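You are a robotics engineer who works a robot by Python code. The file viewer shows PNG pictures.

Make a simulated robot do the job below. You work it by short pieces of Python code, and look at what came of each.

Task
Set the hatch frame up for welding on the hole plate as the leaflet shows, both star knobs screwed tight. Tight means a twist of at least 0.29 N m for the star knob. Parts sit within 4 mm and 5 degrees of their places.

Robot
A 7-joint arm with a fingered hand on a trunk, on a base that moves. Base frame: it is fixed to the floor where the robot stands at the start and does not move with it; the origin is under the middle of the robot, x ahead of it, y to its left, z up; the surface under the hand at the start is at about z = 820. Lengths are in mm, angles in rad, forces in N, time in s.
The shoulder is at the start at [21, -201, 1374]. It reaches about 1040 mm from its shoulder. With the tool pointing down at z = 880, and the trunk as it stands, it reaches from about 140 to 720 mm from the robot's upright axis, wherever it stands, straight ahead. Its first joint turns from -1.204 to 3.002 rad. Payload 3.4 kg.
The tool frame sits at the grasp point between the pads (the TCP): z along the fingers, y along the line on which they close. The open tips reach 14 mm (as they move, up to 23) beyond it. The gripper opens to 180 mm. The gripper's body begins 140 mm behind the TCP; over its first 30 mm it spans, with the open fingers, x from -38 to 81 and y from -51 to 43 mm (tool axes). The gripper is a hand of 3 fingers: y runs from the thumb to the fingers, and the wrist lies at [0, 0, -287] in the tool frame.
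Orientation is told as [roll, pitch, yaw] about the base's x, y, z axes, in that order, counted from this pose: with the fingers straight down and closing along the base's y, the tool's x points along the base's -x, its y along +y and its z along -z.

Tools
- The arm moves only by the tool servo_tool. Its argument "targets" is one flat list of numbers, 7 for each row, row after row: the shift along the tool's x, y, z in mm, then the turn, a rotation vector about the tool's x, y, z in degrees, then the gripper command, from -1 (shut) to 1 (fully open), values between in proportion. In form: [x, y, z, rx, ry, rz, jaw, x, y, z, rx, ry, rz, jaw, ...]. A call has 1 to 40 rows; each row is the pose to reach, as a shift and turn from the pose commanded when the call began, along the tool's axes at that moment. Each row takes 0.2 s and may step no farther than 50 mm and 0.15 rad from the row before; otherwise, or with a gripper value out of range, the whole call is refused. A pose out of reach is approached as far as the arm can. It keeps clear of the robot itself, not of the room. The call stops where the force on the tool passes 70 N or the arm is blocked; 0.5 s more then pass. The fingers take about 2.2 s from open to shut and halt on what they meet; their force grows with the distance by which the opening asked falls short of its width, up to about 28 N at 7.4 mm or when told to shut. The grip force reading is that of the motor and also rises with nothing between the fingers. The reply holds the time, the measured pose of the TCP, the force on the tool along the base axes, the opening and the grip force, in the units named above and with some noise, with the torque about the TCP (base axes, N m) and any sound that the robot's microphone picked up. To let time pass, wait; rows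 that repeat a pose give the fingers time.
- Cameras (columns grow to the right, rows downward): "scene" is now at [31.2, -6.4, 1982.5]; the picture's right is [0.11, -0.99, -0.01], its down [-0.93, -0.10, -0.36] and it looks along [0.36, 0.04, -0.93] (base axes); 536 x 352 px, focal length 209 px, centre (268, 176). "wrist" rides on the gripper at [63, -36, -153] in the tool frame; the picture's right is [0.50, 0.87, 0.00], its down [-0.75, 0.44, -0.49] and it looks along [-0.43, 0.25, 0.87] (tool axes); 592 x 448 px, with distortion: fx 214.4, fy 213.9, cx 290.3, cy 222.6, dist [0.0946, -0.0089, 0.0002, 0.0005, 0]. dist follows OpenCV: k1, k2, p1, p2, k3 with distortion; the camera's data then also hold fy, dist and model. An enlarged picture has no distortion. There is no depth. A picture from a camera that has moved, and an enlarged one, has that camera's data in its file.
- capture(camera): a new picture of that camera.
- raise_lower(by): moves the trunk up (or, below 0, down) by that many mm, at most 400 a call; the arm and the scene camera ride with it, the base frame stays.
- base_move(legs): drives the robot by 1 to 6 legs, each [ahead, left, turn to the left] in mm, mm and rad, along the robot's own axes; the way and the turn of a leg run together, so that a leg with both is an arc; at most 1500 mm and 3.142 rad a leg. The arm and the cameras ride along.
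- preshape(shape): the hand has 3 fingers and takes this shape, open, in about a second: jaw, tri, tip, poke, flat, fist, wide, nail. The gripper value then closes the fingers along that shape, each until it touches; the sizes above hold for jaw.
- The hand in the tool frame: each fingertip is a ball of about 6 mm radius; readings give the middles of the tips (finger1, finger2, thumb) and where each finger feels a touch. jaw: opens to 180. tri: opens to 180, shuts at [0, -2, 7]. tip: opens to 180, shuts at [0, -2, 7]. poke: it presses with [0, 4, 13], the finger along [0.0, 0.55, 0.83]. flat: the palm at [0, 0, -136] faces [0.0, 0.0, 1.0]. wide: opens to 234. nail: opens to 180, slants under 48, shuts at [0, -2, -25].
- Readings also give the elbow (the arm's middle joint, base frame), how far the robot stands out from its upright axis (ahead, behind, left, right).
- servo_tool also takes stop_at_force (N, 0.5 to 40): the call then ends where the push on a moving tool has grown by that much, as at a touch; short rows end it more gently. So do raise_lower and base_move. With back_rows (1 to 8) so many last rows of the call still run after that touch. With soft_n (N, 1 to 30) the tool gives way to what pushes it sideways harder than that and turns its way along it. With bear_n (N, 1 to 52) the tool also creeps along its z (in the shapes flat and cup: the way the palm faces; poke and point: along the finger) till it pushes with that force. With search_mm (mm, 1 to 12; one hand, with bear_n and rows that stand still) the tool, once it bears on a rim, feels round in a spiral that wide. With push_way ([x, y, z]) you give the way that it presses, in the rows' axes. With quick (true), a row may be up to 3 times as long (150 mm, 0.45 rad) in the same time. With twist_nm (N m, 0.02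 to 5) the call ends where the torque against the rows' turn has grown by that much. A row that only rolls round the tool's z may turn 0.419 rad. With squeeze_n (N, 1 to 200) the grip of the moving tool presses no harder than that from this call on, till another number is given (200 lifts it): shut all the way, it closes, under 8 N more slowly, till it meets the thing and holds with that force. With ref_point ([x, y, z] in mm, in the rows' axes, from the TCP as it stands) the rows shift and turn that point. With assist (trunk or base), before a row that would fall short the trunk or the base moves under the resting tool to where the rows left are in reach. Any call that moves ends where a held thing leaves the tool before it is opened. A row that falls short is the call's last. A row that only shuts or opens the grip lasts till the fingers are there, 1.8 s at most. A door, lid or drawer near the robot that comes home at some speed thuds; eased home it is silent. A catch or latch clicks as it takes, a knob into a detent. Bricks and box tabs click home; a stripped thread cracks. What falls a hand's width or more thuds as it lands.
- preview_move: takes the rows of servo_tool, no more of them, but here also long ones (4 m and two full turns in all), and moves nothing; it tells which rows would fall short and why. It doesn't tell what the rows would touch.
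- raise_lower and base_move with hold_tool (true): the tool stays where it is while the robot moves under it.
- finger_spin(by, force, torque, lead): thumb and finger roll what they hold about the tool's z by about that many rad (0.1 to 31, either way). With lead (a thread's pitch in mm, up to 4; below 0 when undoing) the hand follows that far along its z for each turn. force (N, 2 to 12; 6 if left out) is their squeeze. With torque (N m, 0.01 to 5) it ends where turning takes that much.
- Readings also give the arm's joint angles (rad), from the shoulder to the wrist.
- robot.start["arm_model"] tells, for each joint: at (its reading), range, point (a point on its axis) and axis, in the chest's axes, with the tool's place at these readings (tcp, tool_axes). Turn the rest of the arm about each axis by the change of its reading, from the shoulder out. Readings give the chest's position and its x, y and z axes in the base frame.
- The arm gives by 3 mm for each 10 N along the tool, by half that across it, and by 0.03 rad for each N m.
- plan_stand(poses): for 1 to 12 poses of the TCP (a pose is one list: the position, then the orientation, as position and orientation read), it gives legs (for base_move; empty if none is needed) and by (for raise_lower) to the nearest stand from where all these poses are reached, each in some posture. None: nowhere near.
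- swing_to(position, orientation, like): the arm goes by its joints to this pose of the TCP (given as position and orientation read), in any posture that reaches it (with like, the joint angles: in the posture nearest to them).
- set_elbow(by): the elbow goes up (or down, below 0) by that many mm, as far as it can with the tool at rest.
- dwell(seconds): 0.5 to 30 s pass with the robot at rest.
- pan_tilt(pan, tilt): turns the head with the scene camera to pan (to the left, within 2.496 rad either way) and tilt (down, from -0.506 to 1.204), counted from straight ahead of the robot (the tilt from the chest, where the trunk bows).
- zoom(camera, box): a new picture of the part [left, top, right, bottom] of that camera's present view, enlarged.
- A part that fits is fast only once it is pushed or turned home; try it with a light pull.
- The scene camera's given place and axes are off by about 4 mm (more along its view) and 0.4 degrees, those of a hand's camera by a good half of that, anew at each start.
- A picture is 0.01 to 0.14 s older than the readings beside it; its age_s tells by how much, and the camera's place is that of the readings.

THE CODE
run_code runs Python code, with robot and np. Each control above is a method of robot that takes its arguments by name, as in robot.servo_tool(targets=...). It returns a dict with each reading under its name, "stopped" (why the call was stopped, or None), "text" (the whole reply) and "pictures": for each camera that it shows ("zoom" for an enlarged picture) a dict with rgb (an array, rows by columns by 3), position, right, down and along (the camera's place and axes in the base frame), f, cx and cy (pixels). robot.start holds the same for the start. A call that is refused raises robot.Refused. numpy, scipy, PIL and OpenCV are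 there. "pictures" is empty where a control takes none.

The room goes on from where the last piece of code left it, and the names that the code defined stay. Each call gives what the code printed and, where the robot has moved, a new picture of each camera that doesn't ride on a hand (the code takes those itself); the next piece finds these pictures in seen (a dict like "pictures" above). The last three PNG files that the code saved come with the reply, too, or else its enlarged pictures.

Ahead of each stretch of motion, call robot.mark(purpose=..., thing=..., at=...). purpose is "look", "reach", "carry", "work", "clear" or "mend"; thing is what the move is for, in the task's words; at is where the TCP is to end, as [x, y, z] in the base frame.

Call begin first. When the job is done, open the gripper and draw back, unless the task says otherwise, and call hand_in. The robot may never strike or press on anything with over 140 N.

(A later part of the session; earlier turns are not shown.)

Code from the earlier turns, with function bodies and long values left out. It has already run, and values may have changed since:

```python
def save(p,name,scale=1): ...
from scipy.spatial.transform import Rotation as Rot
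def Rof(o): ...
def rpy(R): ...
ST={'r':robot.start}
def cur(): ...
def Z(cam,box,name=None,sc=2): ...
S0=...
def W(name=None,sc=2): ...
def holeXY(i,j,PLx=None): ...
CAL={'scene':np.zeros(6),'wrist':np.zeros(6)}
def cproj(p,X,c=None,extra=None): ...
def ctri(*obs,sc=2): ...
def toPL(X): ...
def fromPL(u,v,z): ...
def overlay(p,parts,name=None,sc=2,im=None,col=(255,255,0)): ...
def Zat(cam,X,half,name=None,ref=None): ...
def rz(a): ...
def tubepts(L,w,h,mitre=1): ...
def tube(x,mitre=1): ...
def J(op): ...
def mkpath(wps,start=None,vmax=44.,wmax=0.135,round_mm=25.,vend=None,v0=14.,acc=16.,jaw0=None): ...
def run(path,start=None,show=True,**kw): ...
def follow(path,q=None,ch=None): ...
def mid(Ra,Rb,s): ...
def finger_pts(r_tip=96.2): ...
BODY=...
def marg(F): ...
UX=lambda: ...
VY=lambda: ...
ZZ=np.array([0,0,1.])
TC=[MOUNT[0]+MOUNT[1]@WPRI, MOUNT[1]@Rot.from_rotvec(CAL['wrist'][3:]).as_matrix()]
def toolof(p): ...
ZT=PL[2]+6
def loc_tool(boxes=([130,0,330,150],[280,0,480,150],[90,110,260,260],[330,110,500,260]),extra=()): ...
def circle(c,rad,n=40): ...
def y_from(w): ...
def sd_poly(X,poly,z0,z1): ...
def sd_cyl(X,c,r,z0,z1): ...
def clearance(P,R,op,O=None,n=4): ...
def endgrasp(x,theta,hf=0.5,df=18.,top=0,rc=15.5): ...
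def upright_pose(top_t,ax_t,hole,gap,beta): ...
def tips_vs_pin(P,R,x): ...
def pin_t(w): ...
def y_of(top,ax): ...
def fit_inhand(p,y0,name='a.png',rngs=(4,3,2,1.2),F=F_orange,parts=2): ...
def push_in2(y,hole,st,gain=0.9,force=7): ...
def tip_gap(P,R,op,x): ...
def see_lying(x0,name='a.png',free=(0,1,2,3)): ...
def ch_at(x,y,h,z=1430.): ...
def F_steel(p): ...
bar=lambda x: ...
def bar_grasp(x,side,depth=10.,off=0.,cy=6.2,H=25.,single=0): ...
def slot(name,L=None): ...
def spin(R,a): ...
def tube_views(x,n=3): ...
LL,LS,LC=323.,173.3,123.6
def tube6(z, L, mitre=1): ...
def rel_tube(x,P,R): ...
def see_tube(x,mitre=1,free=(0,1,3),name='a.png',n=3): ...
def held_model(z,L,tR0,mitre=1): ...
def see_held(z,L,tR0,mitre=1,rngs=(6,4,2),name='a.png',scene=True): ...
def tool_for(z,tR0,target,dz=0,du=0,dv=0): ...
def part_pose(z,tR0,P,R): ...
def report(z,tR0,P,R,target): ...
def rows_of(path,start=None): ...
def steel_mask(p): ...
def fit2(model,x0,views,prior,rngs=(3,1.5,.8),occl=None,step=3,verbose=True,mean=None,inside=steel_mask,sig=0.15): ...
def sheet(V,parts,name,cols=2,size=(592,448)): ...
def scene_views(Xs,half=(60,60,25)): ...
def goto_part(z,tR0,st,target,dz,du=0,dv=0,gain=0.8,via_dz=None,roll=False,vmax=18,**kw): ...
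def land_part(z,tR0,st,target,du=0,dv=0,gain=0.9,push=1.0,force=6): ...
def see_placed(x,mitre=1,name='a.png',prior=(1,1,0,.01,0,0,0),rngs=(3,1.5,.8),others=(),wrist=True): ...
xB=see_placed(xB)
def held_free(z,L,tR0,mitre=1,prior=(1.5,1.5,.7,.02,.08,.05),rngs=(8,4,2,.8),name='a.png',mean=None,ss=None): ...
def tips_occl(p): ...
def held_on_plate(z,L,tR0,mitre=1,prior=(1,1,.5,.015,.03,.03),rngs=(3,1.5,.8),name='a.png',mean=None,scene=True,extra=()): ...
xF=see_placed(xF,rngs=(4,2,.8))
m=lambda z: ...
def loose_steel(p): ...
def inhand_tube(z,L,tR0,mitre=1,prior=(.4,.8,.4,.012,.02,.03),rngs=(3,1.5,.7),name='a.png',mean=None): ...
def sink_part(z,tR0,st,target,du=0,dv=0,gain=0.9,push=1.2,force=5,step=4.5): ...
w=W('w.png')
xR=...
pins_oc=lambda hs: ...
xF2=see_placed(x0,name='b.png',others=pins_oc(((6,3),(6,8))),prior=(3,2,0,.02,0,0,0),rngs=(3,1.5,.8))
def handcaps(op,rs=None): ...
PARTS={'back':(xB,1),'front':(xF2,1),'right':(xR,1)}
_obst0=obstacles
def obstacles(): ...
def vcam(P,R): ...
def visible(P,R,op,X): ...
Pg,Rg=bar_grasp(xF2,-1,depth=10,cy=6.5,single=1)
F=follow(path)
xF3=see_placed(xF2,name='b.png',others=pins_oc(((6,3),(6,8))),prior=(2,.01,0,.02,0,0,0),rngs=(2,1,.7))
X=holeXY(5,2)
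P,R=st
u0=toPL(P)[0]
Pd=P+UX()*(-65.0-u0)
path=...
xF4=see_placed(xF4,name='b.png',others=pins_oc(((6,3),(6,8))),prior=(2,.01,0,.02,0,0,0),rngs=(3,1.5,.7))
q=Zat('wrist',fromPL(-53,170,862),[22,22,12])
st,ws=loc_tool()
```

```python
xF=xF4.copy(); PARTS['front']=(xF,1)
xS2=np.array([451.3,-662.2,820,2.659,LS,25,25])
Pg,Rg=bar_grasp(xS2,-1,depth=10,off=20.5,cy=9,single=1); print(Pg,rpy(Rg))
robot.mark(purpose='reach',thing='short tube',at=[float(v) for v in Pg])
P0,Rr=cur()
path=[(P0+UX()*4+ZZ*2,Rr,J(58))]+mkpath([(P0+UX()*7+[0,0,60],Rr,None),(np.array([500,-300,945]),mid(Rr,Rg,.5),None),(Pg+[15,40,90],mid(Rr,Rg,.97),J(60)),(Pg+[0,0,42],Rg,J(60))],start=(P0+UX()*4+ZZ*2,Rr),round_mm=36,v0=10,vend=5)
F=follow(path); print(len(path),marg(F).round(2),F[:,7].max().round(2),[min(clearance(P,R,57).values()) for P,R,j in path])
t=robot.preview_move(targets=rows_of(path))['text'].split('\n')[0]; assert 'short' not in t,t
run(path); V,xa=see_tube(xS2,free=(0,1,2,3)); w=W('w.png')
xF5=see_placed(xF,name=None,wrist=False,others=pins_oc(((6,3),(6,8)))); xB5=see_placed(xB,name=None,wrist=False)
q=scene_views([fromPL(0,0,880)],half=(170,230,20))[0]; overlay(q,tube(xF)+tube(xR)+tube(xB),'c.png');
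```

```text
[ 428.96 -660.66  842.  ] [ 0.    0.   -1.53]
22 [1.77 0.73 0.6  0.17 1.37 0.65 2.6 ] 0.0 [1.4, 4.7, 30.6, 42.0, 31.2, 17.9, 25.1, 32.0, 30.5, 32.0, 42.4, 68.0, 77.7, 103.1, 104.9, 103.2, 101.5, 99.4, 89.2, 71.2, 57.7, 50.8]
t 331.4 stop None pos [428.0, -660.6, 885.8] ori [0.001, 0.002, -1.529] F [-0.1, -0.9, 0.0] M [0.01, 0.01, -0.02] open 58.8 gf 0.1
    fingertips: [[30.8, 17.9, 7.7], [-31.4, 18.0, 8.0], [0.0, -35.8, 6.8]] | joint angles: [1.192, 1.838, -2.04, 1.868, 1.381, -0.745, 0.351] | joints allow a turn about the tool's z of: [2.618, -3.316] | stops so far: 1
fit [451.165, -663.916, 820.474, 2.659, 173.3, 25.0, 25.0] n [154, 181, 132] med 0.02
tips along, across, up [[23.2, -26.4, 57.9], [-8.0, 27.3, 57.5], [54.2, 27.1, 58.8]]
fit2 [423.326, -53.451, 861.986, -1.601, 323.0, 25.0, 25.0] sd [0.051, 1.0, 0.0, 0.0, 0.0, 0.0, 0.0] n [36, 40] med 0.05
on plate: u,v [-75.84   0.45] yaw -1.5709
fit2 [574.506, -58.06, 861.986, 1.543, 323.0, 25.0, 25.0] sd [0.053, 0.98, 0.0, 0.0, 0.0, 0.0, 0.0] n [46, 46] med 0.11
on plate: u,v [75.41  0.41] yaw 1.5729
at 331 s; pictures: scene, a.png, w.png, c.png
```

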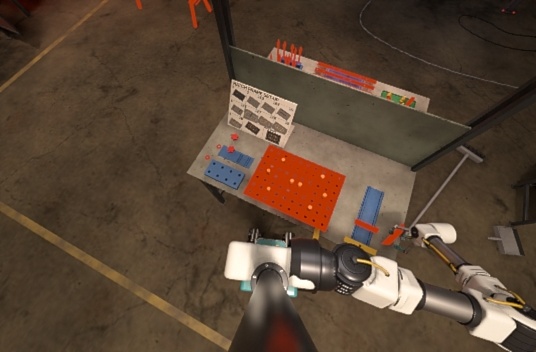

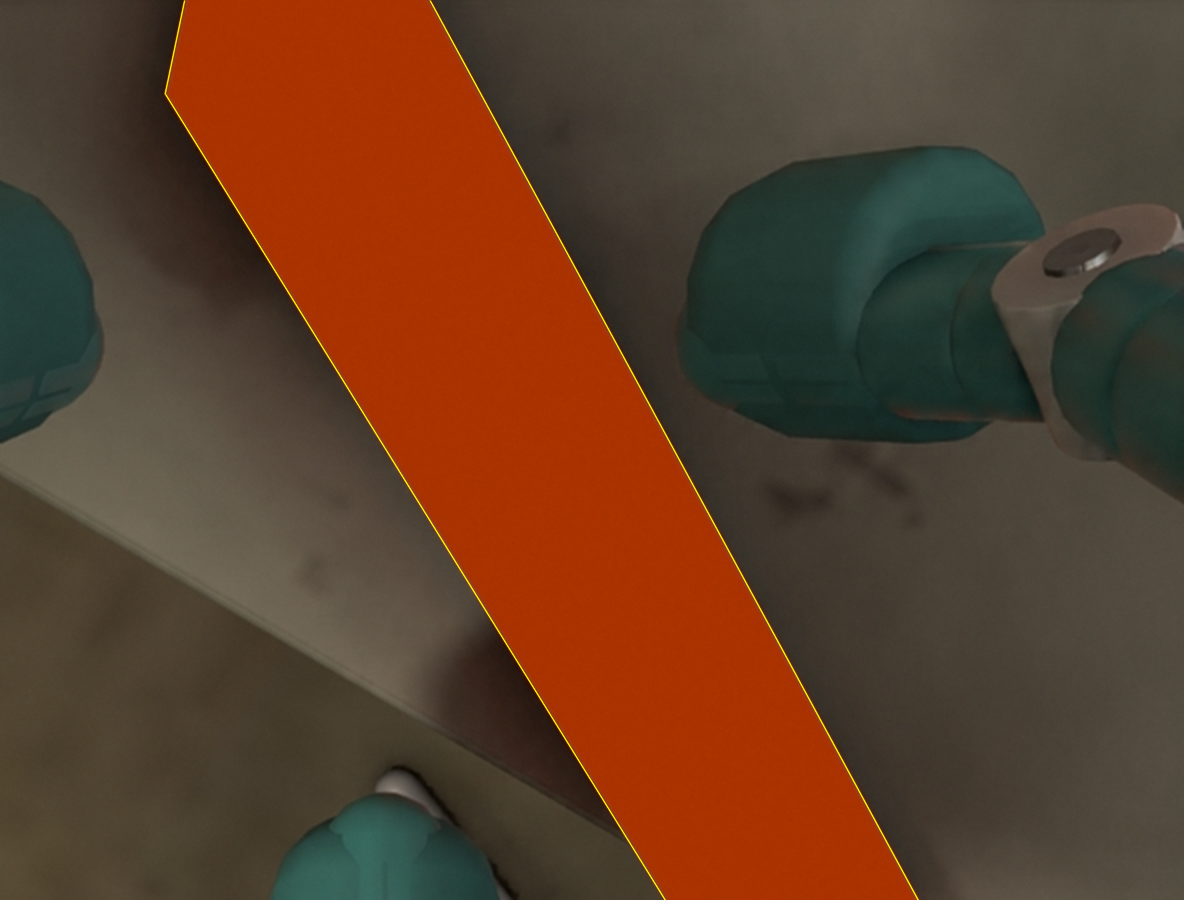

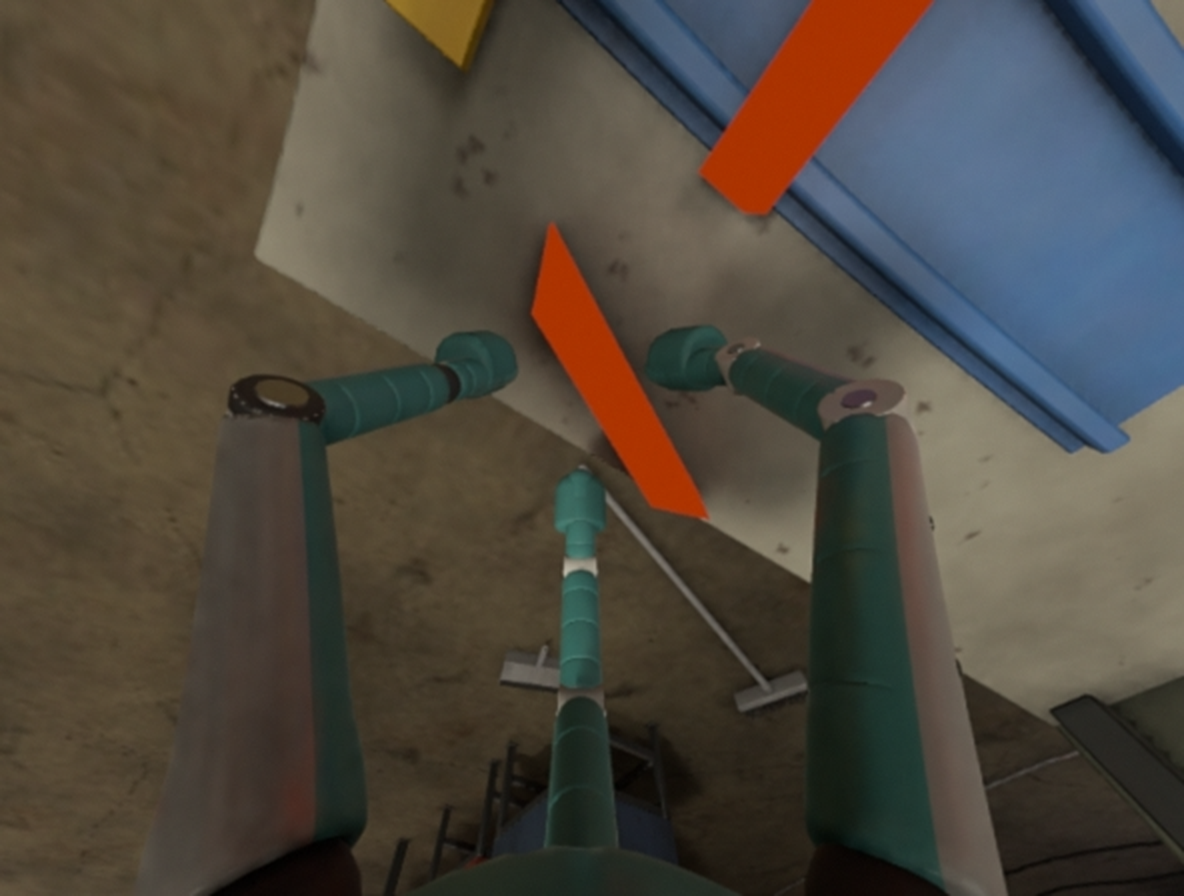

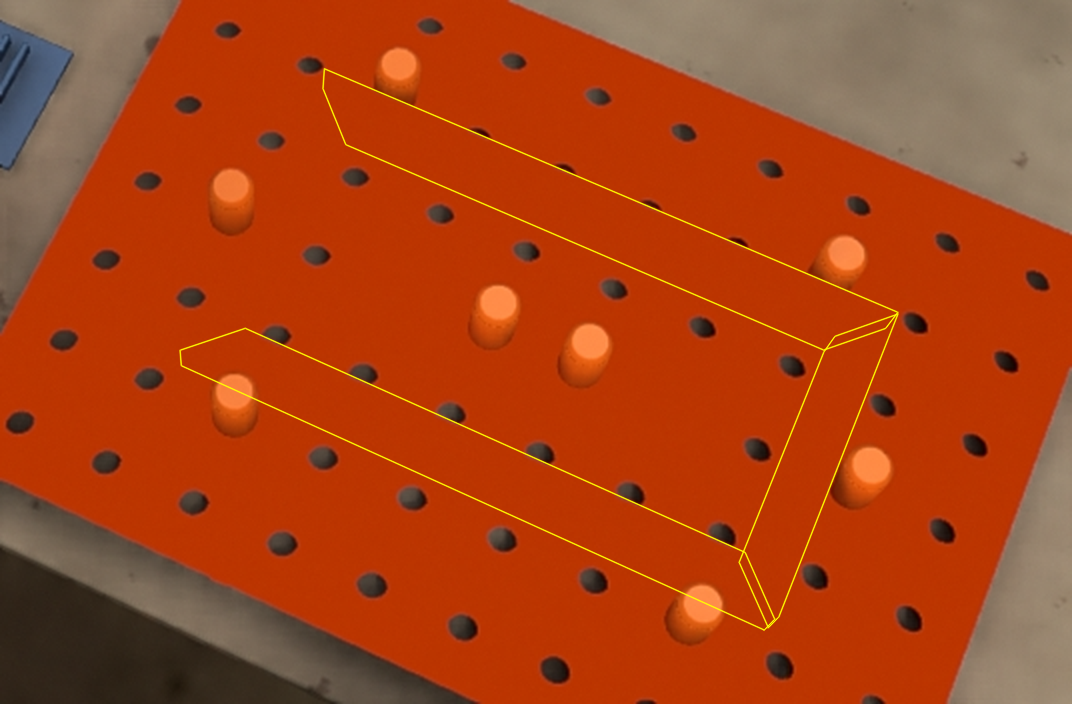

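```python
b1=Z('wrist',[260,200,340,280],'a.png'); b2=Zat('scene',[460,-720,810],[110,110,60],'b.png'); save(S0[4],'c.png',2)
```

```text
at 331 s; pictures: a.png, b.png, c.png
```

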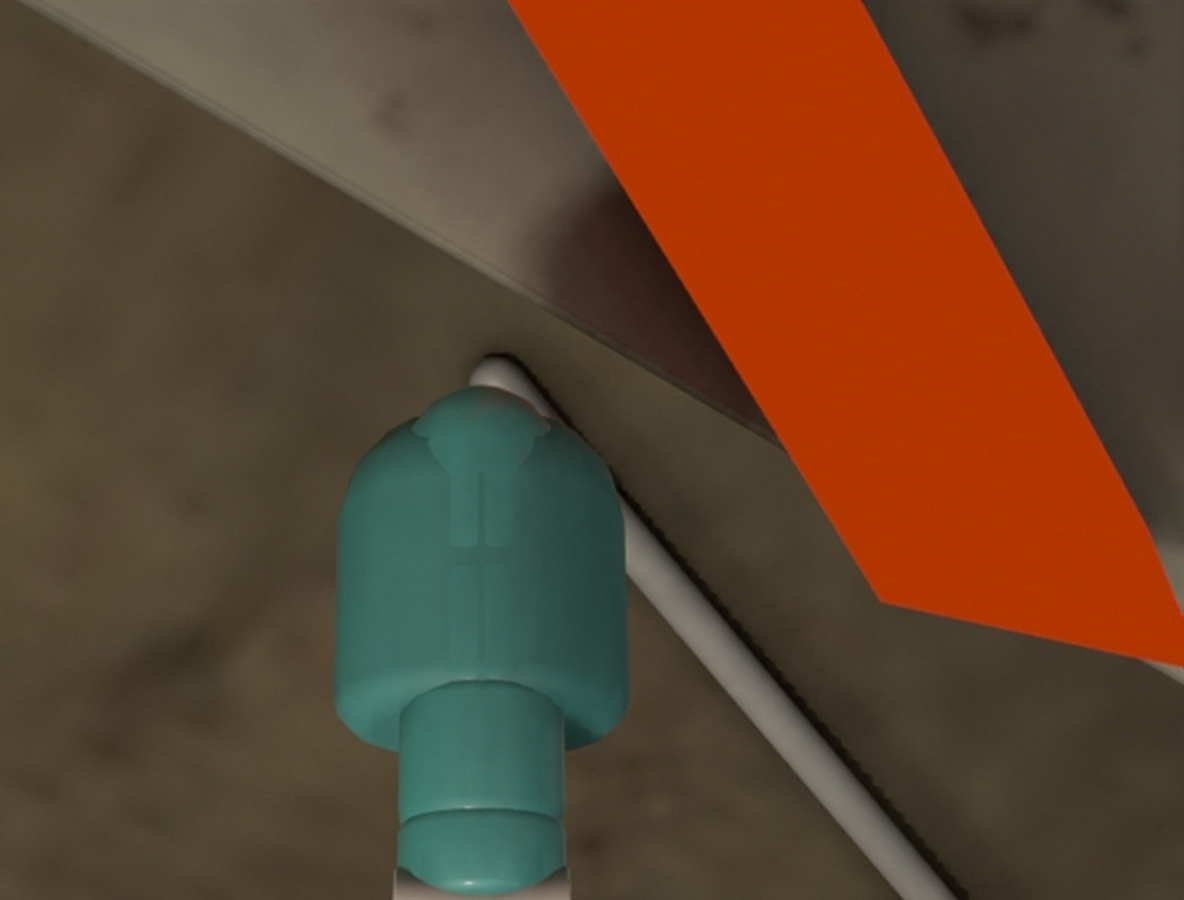

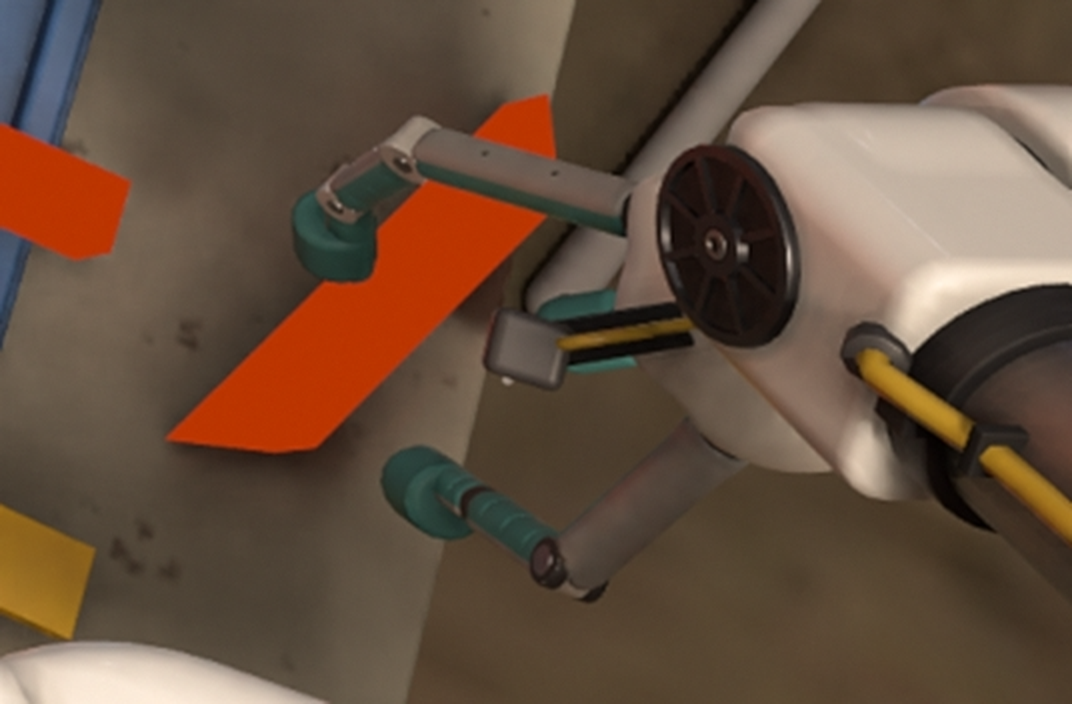

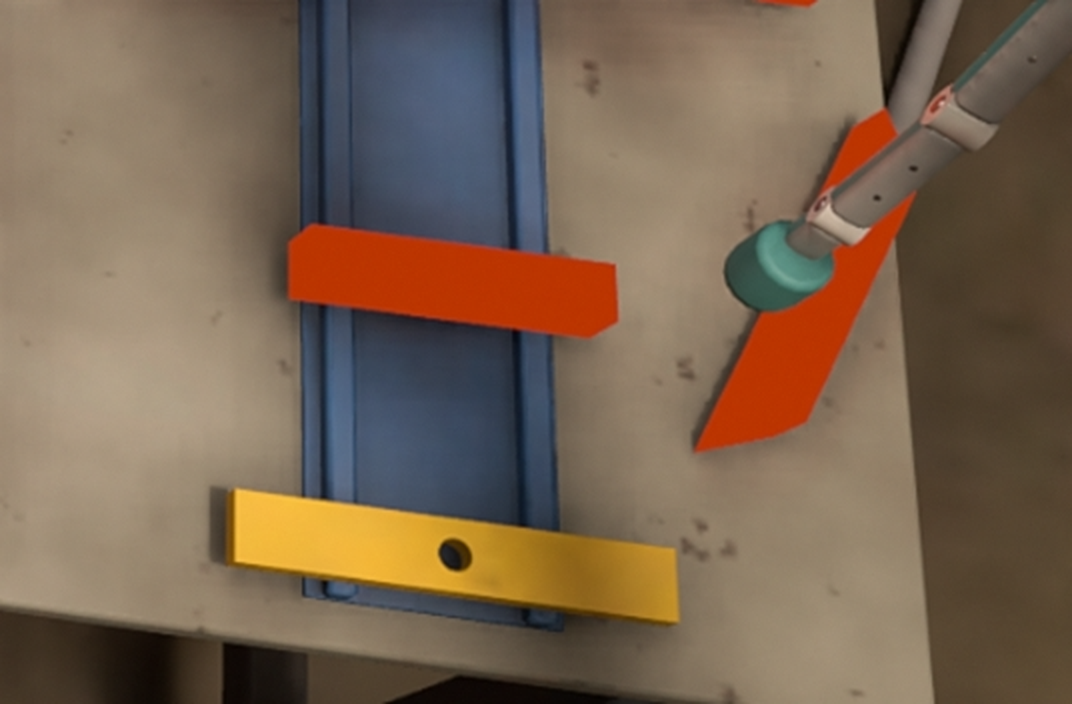

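```python
Xb,res_=ctri((b1,497,378),(b2,550,305)); print(Xb,res_)
assert Xb[2]<300
xa[2]=820.2
st=toolof(V[1]); Pg,Rg=bar_grasp(xa,-1,depth=10,off=20,cy=9,single=1); Pt=Pg.copy(); Pt[:2]=st[0][:2]+0.75*(Pg-st[0])[:2]
path=mkpath([(Pt+[0,0,22],Rg,J(58)),(Pt,Rg,J(52))],start=st,vmax=18,v0=8,vend=4,round_mm=10)
run(path+[(Pt,Rg,-1),(Pt,Rg,-1),(Pt,Rg,-1)],start=st,squeeze_n=28)
V,xc=see_tube(xa,free=(0,1,2,3),name='b.png')
Pq,Rq=toolof(V[0]); tp,tR0=rel_tube(xc,Pq,Rq); zt=np.r_[tp,0,0,0]; print(zt)
```

```text
[  793.3  -1227.01  -146.09] [0.42 0.42]
t 334.6 stop None pos [428.3, -661.1, 840.9] ori [-0.001, 0.0, -1.529] F [-0.6, -0.8, -0.5] M [-0.04, 0.01, 0.02] open 14.9 gf 19.5
    mean force: [-0.24, -0.61, -0.05] | fingertips: [[25.1, 15.9, 6.8], [-4.0, 0.9, 5.1], [-0.1, -5.6, 4.7]] | touch: [[23.1, 12.4, 7.5], -, -] | joint angles: [1.148, 1.728, -2.124, 1.77, 1.384, -0.611, 0.384] | joints allow a turn about the tool's z of: [2.618, -3.316] | stops so far: 1
fit [451.817, -660.03, 817.26, 2.645, 173.3, 25.0, 25.0] n [118, 128, 93] med 0.02
tips along, across, up [[19.9, -16.9, 16.8], [17.8, 15.8, 18.5], [25.4, 15.8, 18.9]]
[ 0.38 24.31 23.56  0.    0.    0.  ]
at 335 s; pictures: scene, b.png
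```

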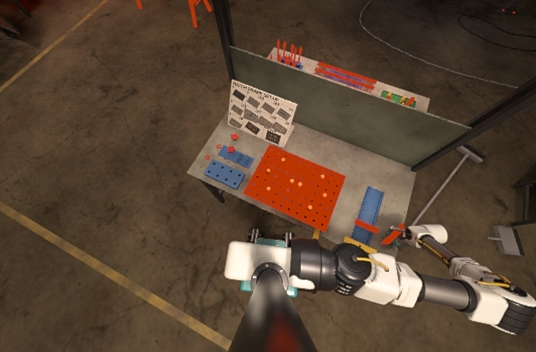

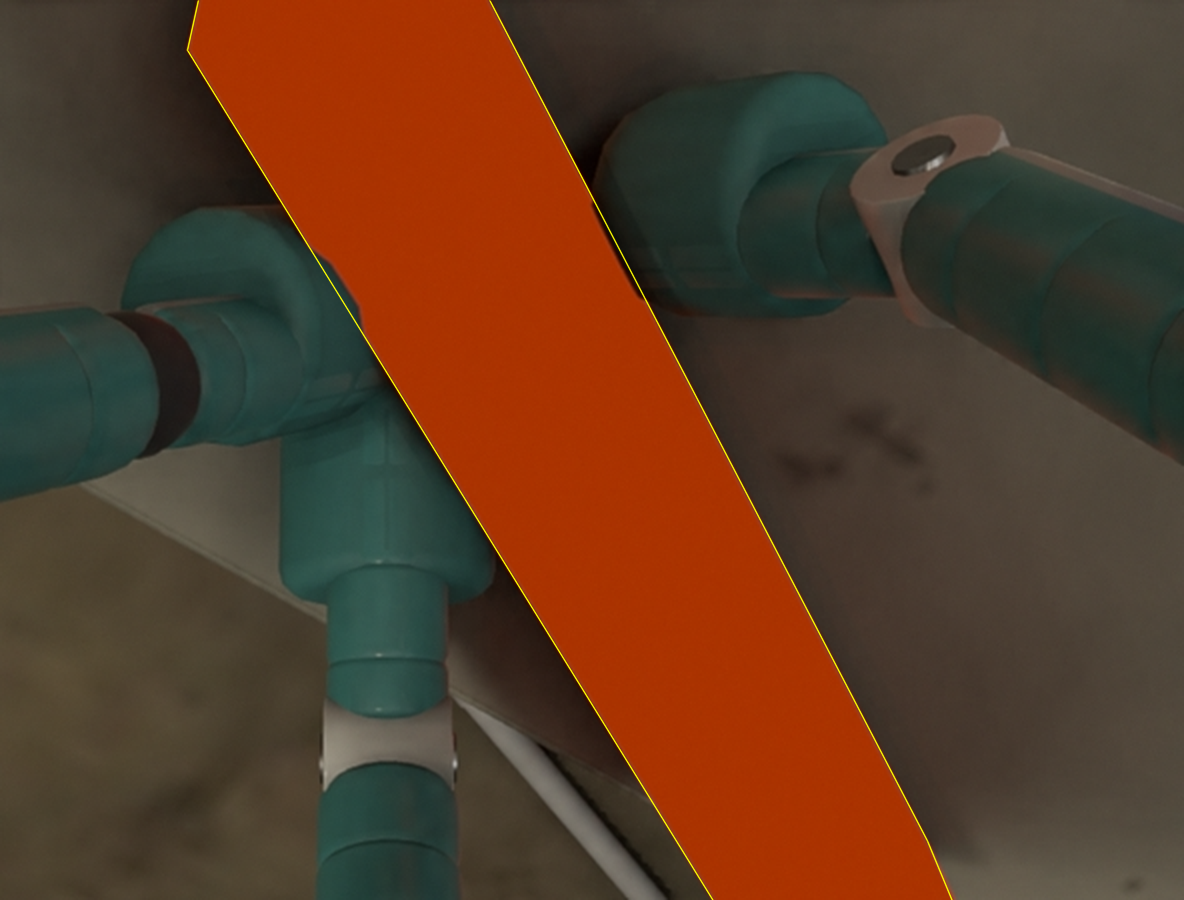

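```python
xc2=xc.copy(); xc2[2]=820.2; tp,tR0=rel_tube(xc2,Pq,Rq); zt=np.r_[tp,0,0,0]
zt0=held_free(zt,LS,tR0,prior=(2,2,.7,.05,.05,.03),rngs=(3,1.5,.8),name=None)
tg=slot('left'); Pp,_=tool_for(zt,tR0,tg)
robot.mark(purpose='carry',thing='short tube',at=[float(v) for v in Pp])
P,R=cur(); run([(P+ZZ*h,R,-1) for h in (0.5,3,8,14,18)],start=(P,R))
zt1=held_free(zt0,LS,tR0,prior=(1.5,1.5,.7,.1,.15,.08),rngs=(10,6,3,1.5,.8))
c,Rw=part_pose(zt1,tR0,*cur()); print(c,Rot.from_matrix(rz(xc[3]).T@Rw).as_rotvec())
```

```text
fit2 [0.808, 23.903, 20.381, 0.012, -0.024, 0.0] sd [0.137, 0.175, 0.463, 0.006, 0.003, 0.001] n [184, 162, 113] med 0.02
t 336.0 stop None pos [428.5, -662.2, 858.6] ori [-0.001, 0.0, -1.528] F [-0.7, -0.4, -2.2] M [-0.01, 0.05, 0.02] open 15.6 gf 28.0
    fingertips: [[25.1, 15.9, 6.8], [-4.0, 0.9, 5.1], [-0.6, -4.6, 3.9]] | touch: [[23.6, 14.3, 7.0], -, -] | joint angles: [1.152, 1.773, -2.08, 1.81, 1.382, -0.663, 0.37] | joints allow a turn about the tool's z of: [2.618, -3.316] | stops so far: 1
fit2 [2.102, 22.226, 22.17, 0.18, 0.053, 0.0] sd [0.099, 0.102, 0.43, 0.006, 0.003, 0.001] n [155, 172, 111] med 0.03
[ 450.59 -659.15  836.41] [ 0.05 -0.18 -0.  ]
at 336 s; pictures: scene, a.png
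```

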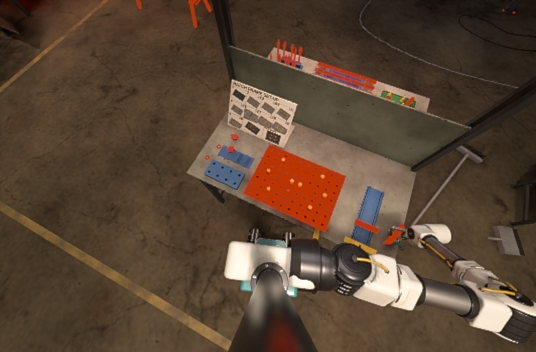

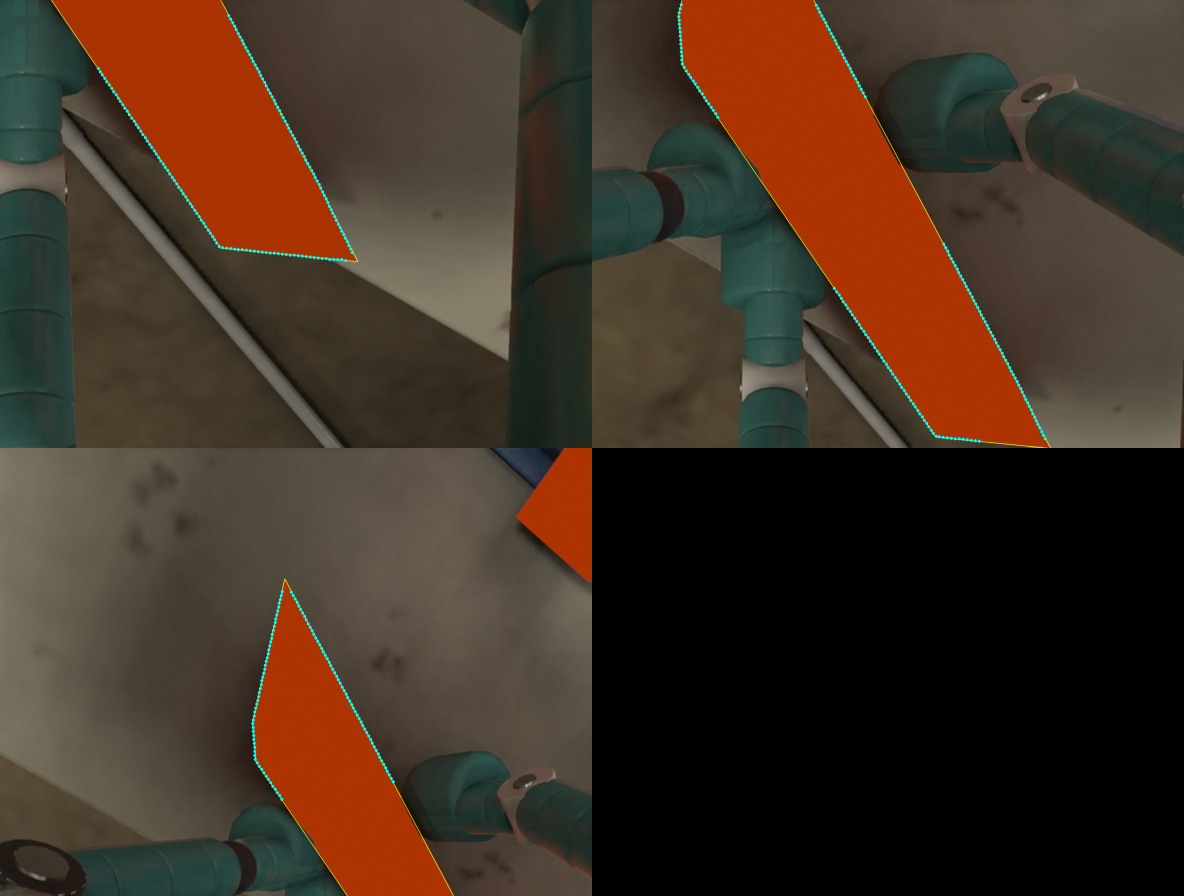

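```python
P,R=cur(); Pl,Rl=tool_for(zt1,tR0,np.r_[c[:2]+[0,8],868,xc[3]])
run(mkpath([(Pl,Rl,-1)],start=(P,R),vmax=12,wmax=.07,v0=5,vend=4),start=(P,R))
zt1b=held_free(zt1,LS,tR0,prior=(1.5,1.5,.7,.1,.15,.08),rngs=(10,6,3,1.5,.8))
c,Rw=part_pose(zt1b,tR0,*cur()); print(c,Rot.from_matrix(rz(xc[3]).T@Rw).as_rotvec())
```

```text
t 337.7 stop None pos [424.9, -653.4, 885.2] ori [0.173, -0.054, -1.542] F [0.2, -0.3, -2.3] M [0.01, 0.06, -0.01] open 15.9 gf 28.5
    fingertips: [[25.2, 16.3, 6.5], [-4.0, 0.9, 5.1], [-0.6, -4.6, 3.9]] | touch: [[21.9, 13.9, 6.7], -, -] | joint angles: [1.216, 1.929, -2.192, 1.984, 0.956, -0.543, 0.67] | joints allow a turn about the tool's z of: [2.967, -5.934] | stops so far: 1
fit2 [1.995, 21.921, 23.216, 0.218, 0.069, 0.009] sd [0.1, 0.104, 0.447, 0.006, 0.003, 0.001] n [171, 160, 112] med 0.03
[ 450.45 -651.7   866.02] [ 0.01 -0.05 -0.02]
at 338 s; pictures: scene, a.png
```

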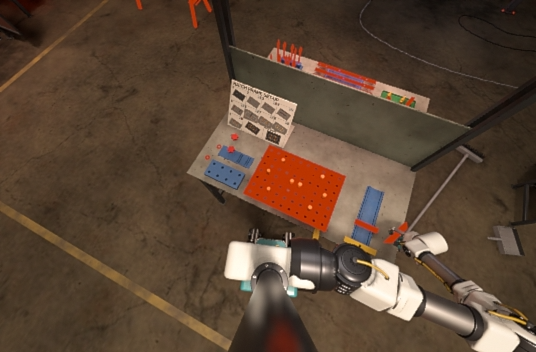

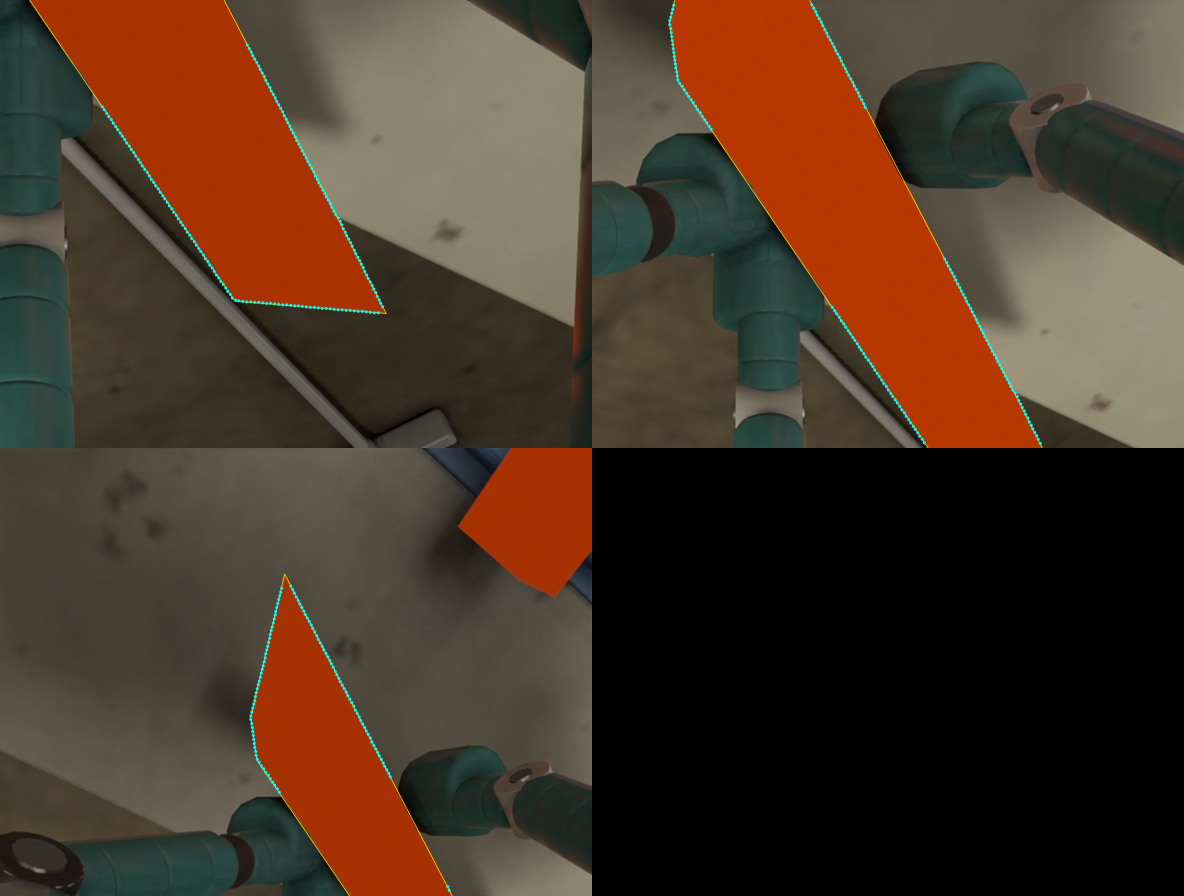

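```python
def tips_in_part(z,tR0):
    Rt=Rot.from_rotvec(z[3:6]).as_matrix()@tR0; return ((np.array(ST['r']['fingertips'])-z[:3])@Rt).round(1).tolist()
print(tips_in_part(zt0,tR0),tips_in_part(zt1,tR0),tips_in_part(zt1b,tR0))
def droop(z,tR0,a):
    """the part turned by a about the pinch axis"""
    Rt=Rot.from_rotvec(z[3:6]).as_matrix()@tR0; ax=Rt[:,1]*np.sign(z[3:6]@Rt[:,1]); piv=np.array(ST['r']['fingertips']).mean(0)
    Rr=Rot.from_rotvec(ax*a); return np.r_[piv+Rr.apply(z[:3]-piv),(Rr*Rot.from_rotvec(z[3:6])).as_rotvec()]
zp_=droop(zt1b,tR0,0.05)
Ph,Rh=tool_for(zp_,tR0,tg,dz=58,dv=-1.5); P0,Rr=cur(); print(Ph,rpy(Rh))
path=mkpath([(P0+[12,30,75],Rr,None),(np.array([500,-330,975]),mid(Rr,Rh,.5),None),(Ph+[6,-60,32],Rh,None),(Ph,Rh,None)],round_mm=40,v0=10,vend=5,acc=12,vmax=45)
F=follow(path); print(len(path),marg(F).round(2),F[:,7].max().round(2),[(round(P[1]),round(P[2]-17)) for P,R,j in path])
t=robot.preview_move(targets=rows_of(path))['text'].split('\n')[0]; assert 'short' not in t,t
run(path)
zt2,st=inhand_tube(zp_,LS,tR0,prior=(1,1,1,.06,.04,.03),rngs=(6,3,1.5,.7)); report(zt2,tR0,*st,tg); w=W('w.png'); print(tips_in_part(zt2,tR0))
```

```text
[[19.0, -16.6, 14.4], [17.2, 16.3, 14.9], [23.7, 16.3, 16.1]] [[19.6, -16.1, 13.1], [17.9, 16.9, 13.3], [24.5, 16.9, 13.3]] [[20.2, -16.1, 13.5], [18.3, 16.9, 13.5], [24.9, 16.9, 13.3]]
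[480.69  78.19 937.97] [ 0.26 -0.09 -1.06]
22 [1.82 0.58 0.45 0.05 1.81 0.41 1.52] 0.0 [(-648, 882), (-638, 907), (-620, 935), (-582, 945), (-540, 947), (-497, 950), (-454, 952), (-412, 954), (-369, 956), (-326, 958), (-283, 957), (-239, 957), (-195, 956), (-152, 955), (-108, 955), (-64, 954), (-23, 953), (12, 951), (38, 942), (58, 932), (71, 925), (78, 921)]
t 343.2 stop None pos [477.7, 80.2, 940.0] ori [0.267, -0.093, -1.054] F [0.2, 0.2, -1.5] M [-0.02, 0.09, -0.03] open 16.0 gf 27.8
    fingertips: [[25.2, 16.3, 6.5], [-4.0, 0.9, 5.1], [0.1, -2.4, 4.2]] | touch: [[21.4, 13.7, 6.8], -, -] | joint angles: [1.23, 0.387, -1.908, 2.065, 0.789, -1.442, 1.618] | joints allow a turn about the tool's z of: [2.618, -5.061] | stops so far: 1
located by 14 holes: shift [ 1.63 -1.24  0.24] turn [0.8 0.7 0.4] mrad; rms 0.27
fit2 [3.057, 20.815, 24.59, 0.311, 0.137, 0.021] sd [0.411, 0.535, 0.395, 0.006, 0.012, 0.003] n [151, 51, 99, 127] med 0.02
part - place: u,v,z [-3.22  0.96 59.51] roll,pitch,yaw [-0.0153, -0.0599, 0.0013]
[[20.8, -15.7, 12.6], [18.7, 17.3, 13.3], [23.7, 15.6, 12.6]]
at 343 s; pictures: scene, a.png, w.png
```

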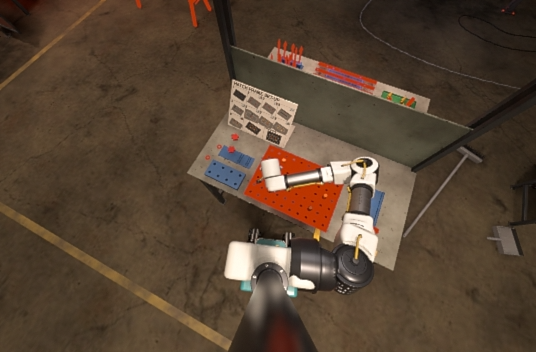

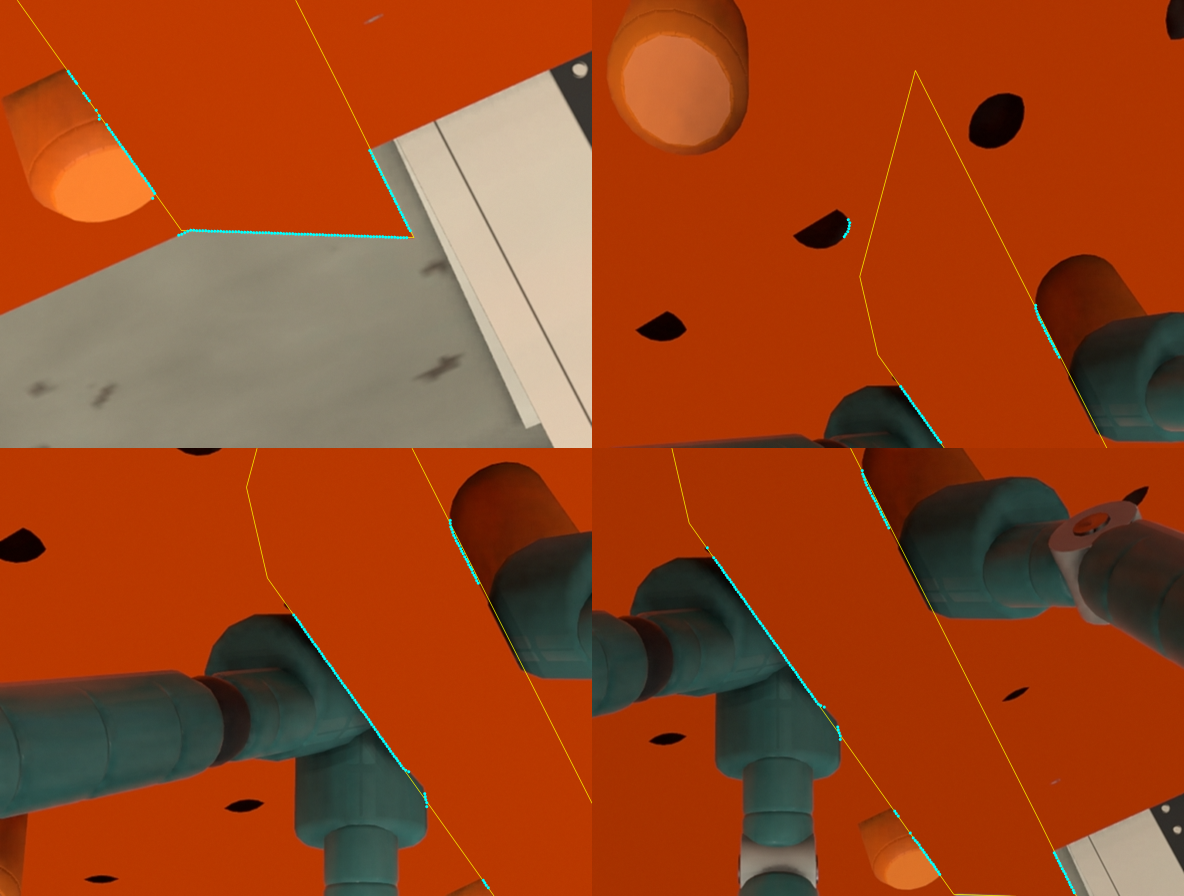

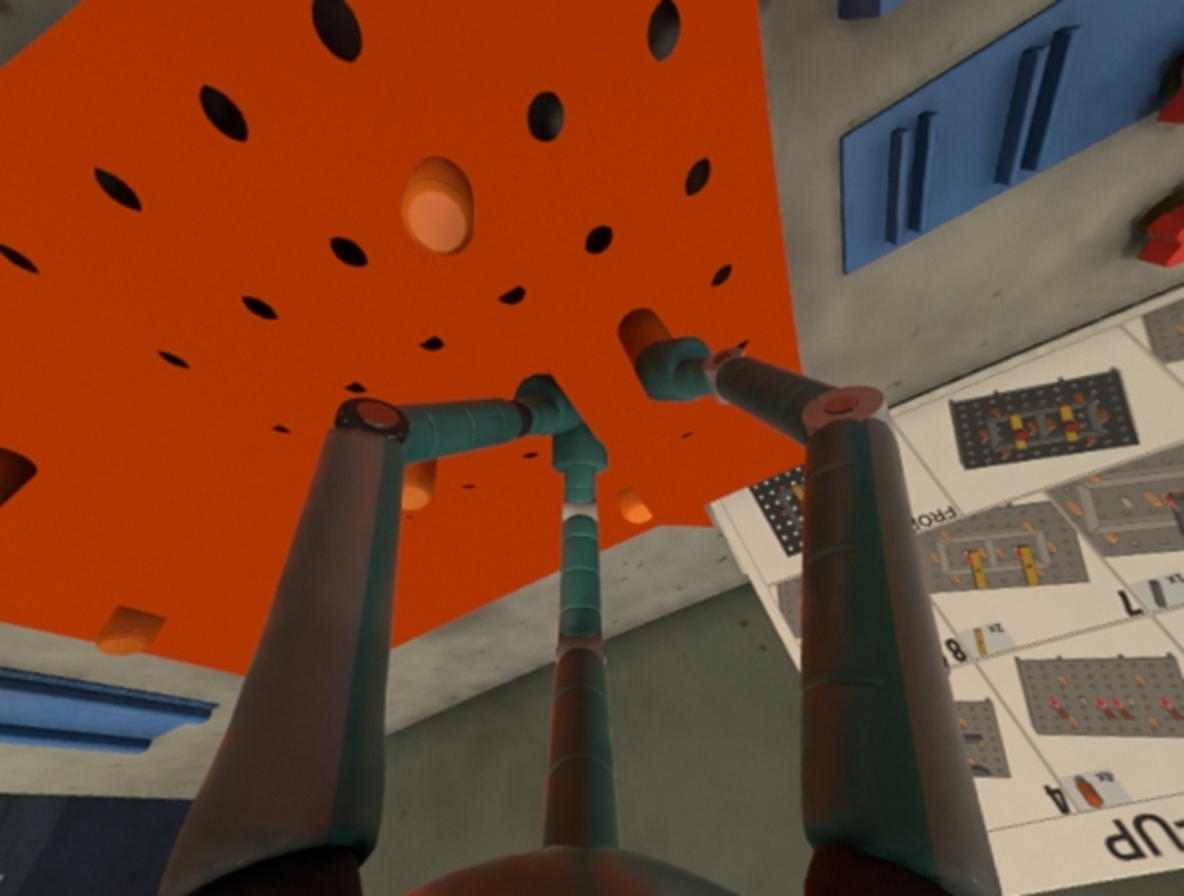

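```python
zp_=droop(zt2,tR0,0.015)
Pf,Rf=tool_for(droop(zt2,tR0,0.04),tR0,tg)
def clearance_rs(P,R,rs,n=4):
    X,rad=handcaps(0,rs); X=X@R.T+P; d={k:round(float((f(X)-rad).min()),1) for k,f in obstacles().items()}
    return dict(sorted(d.items(),key=lambda kv:kv[1])[:n])
print(clearance_rs(Pf,Rf,(30,5,4)))
goto_part(zp_,tR0,st,tg,dz=32,dv=-0.3,gain=0.85,roll=True,vmax=12)
zt3,st=inhand_tube(zp_,LS,tR0,prior=(.5,.5,.5,.03,.02,.02),rngs=(4,2,.7)); report(zt3,tR0,*st,tg); print(tips_in_part(zt3,tR0))
```

```text
{'plate': 3.2, 'front': 4.7, 'pin42': 5.9, 'pin63': 10.6}
t 344.3 stop None pos [477.2, 76.9, 908.2] ori [0.319, -0.152, -1.066] F [0.2, -0.1, -2.4] M [-0.05, 0.03, -0.01] open 16.0 gf 27.5
    fingertips: [[25.2, 16.3, 6.5], [-4.0, 0.9, 5.1], [0.1, -2.4, 4.2]] | touch: [[22.3, 13.2, 7.1], -, -] | joint angles: [1.187, 0.347, -1.979, 2.012, 0.674, -1.459, 1.669] | joints allow a turn about the tool's z of: [2.618, -5.061] | stops so far: 1
located by 9 holes: shift [ 0.45 -0.08 -0.87] turn [ 1.2  0.5 -1. ] mrad; rms 0.11
fit2 [3.228, 20.26, 24.918, 0.312, 0.134, 0.018] sd [0.26, 0.149, 0.439, 0.005, 0.006, 0.002] n [93, 25, 76, 75] med 0.01
part - place: u,v,z [-2.12 -2.8  29.64] roll,pitch,yaw [0.0118, 0.0139, 0.0011]
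[[20.4, -15.8, 13.2], [18.3, 17.2, 13.8], [23.3, 15.5, 13.0]]
at 344 s; pictures: scene, a.png
```

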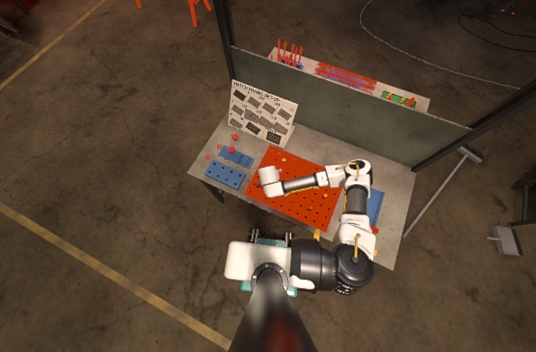

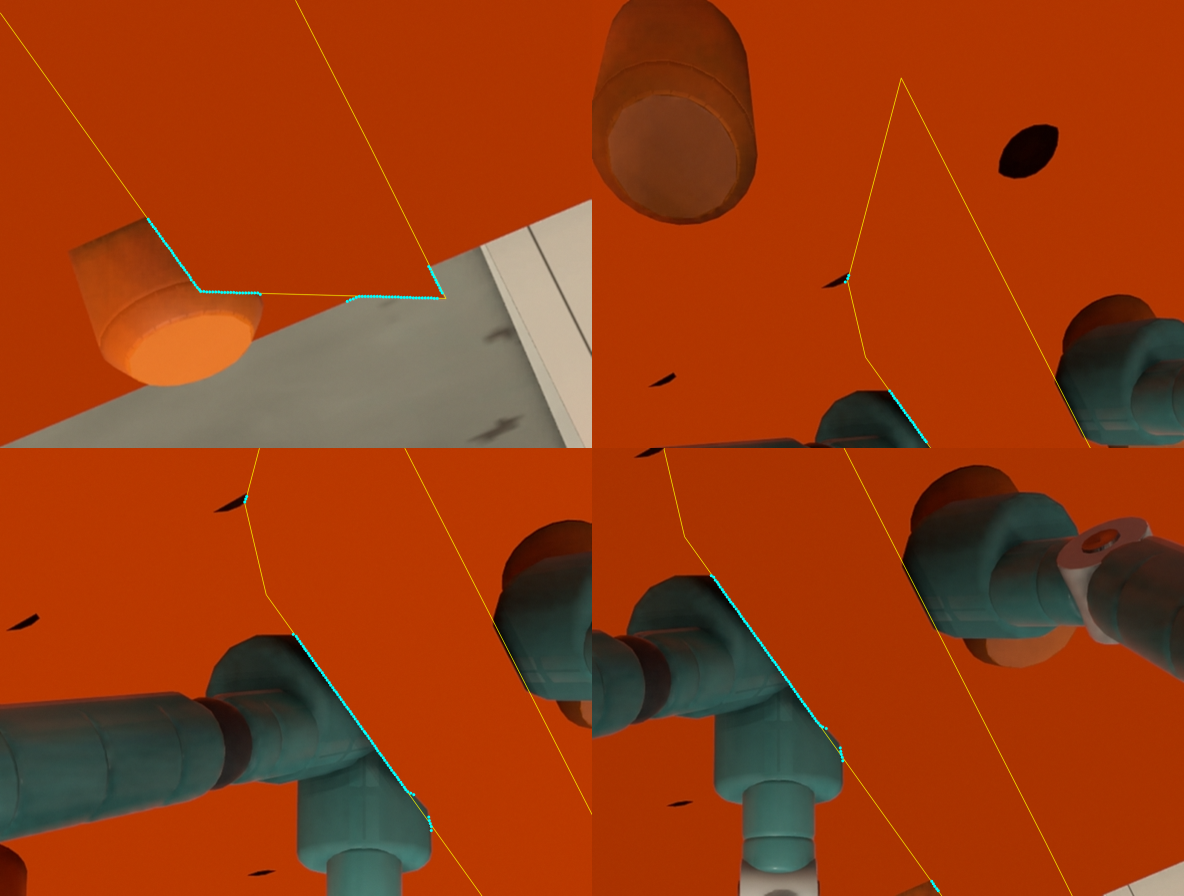

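```python
def shift_part(z,tR0,st,target,du=0,dv=0,dz=None,gain=0.95,rot=(0,.5,1)):
    P,R=st; c,Rw=part_pose(z,tR0,P,R); d=toPL(c)-toPL(target[:3]); e=Rot.from_matrix(rz(target[3]).T@Rw).as_rotvec()
    Rt=rz(target[3])@Rot.from_rotvec(-e*np.array(rot)).as_matrix()@rz(target[3]).T@R
    c1=c+gain*(UX()*(du-d[0])+VY()*(dv-d[1]))+ZZ*(0 if dz is None else dz-d[2]); Pt=c1-Rt@z[:3]
    return run([(P*.35+Pt*.65,mid(R,Rt,.65),-1),(Pt,Rt,-1)],start=st)
shift_part(zt3,tR0,st,tg,du=0.2,dv=0.8,dz=28.5)
zt4,st=inhand_tube(zt3,LS,tR0,prior=(.5,.5,.5,.02,.02,.02),rngs=(3,1.5,.7)); report(zt4,tR0,*st,tg)
```

```text
t 345.0 stop None pos [480.9, 81.2, 907.8] ori [0.318, -0.142, -1.065] F [0.3, -0.2, -2.8] M [-0.04, 0.04, -0.02] open 16.0 gf 27.9
    fingertips: [[25.2, 16.3, 6.5], [-4.0, 0.9, 5.1], [0.1, -2.4, 4.2]] | touch: [[21.8, 14.0, 6.3], -, -] | joint angles: [1.185, 0.346, -1.972, 2.0, 0.679, -1.445, 1.658] | joints allow a turn about the tool's z of: [2.618, -5.061] | stops so far: 1
located by 9 holes: shift [ 1.87  0.22 -0.09] turn [ 0.6  0.1 -1.1] mrad; rms 0.09
fit2 [3.233, 20.564, 24.724, 0.313, 0.144, 0.025] sd [0.235, 0.336, 0.401, 0.006, 0.005, 0.001] n [78, 30, 77, 82] med 0.02
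part - place: u,v,z [ 0.62  1.32 29.16] roll,pitch,yaw [-0.0035, 0.0027, -0.003]
at 345 s; pictures: scene, a.png
```

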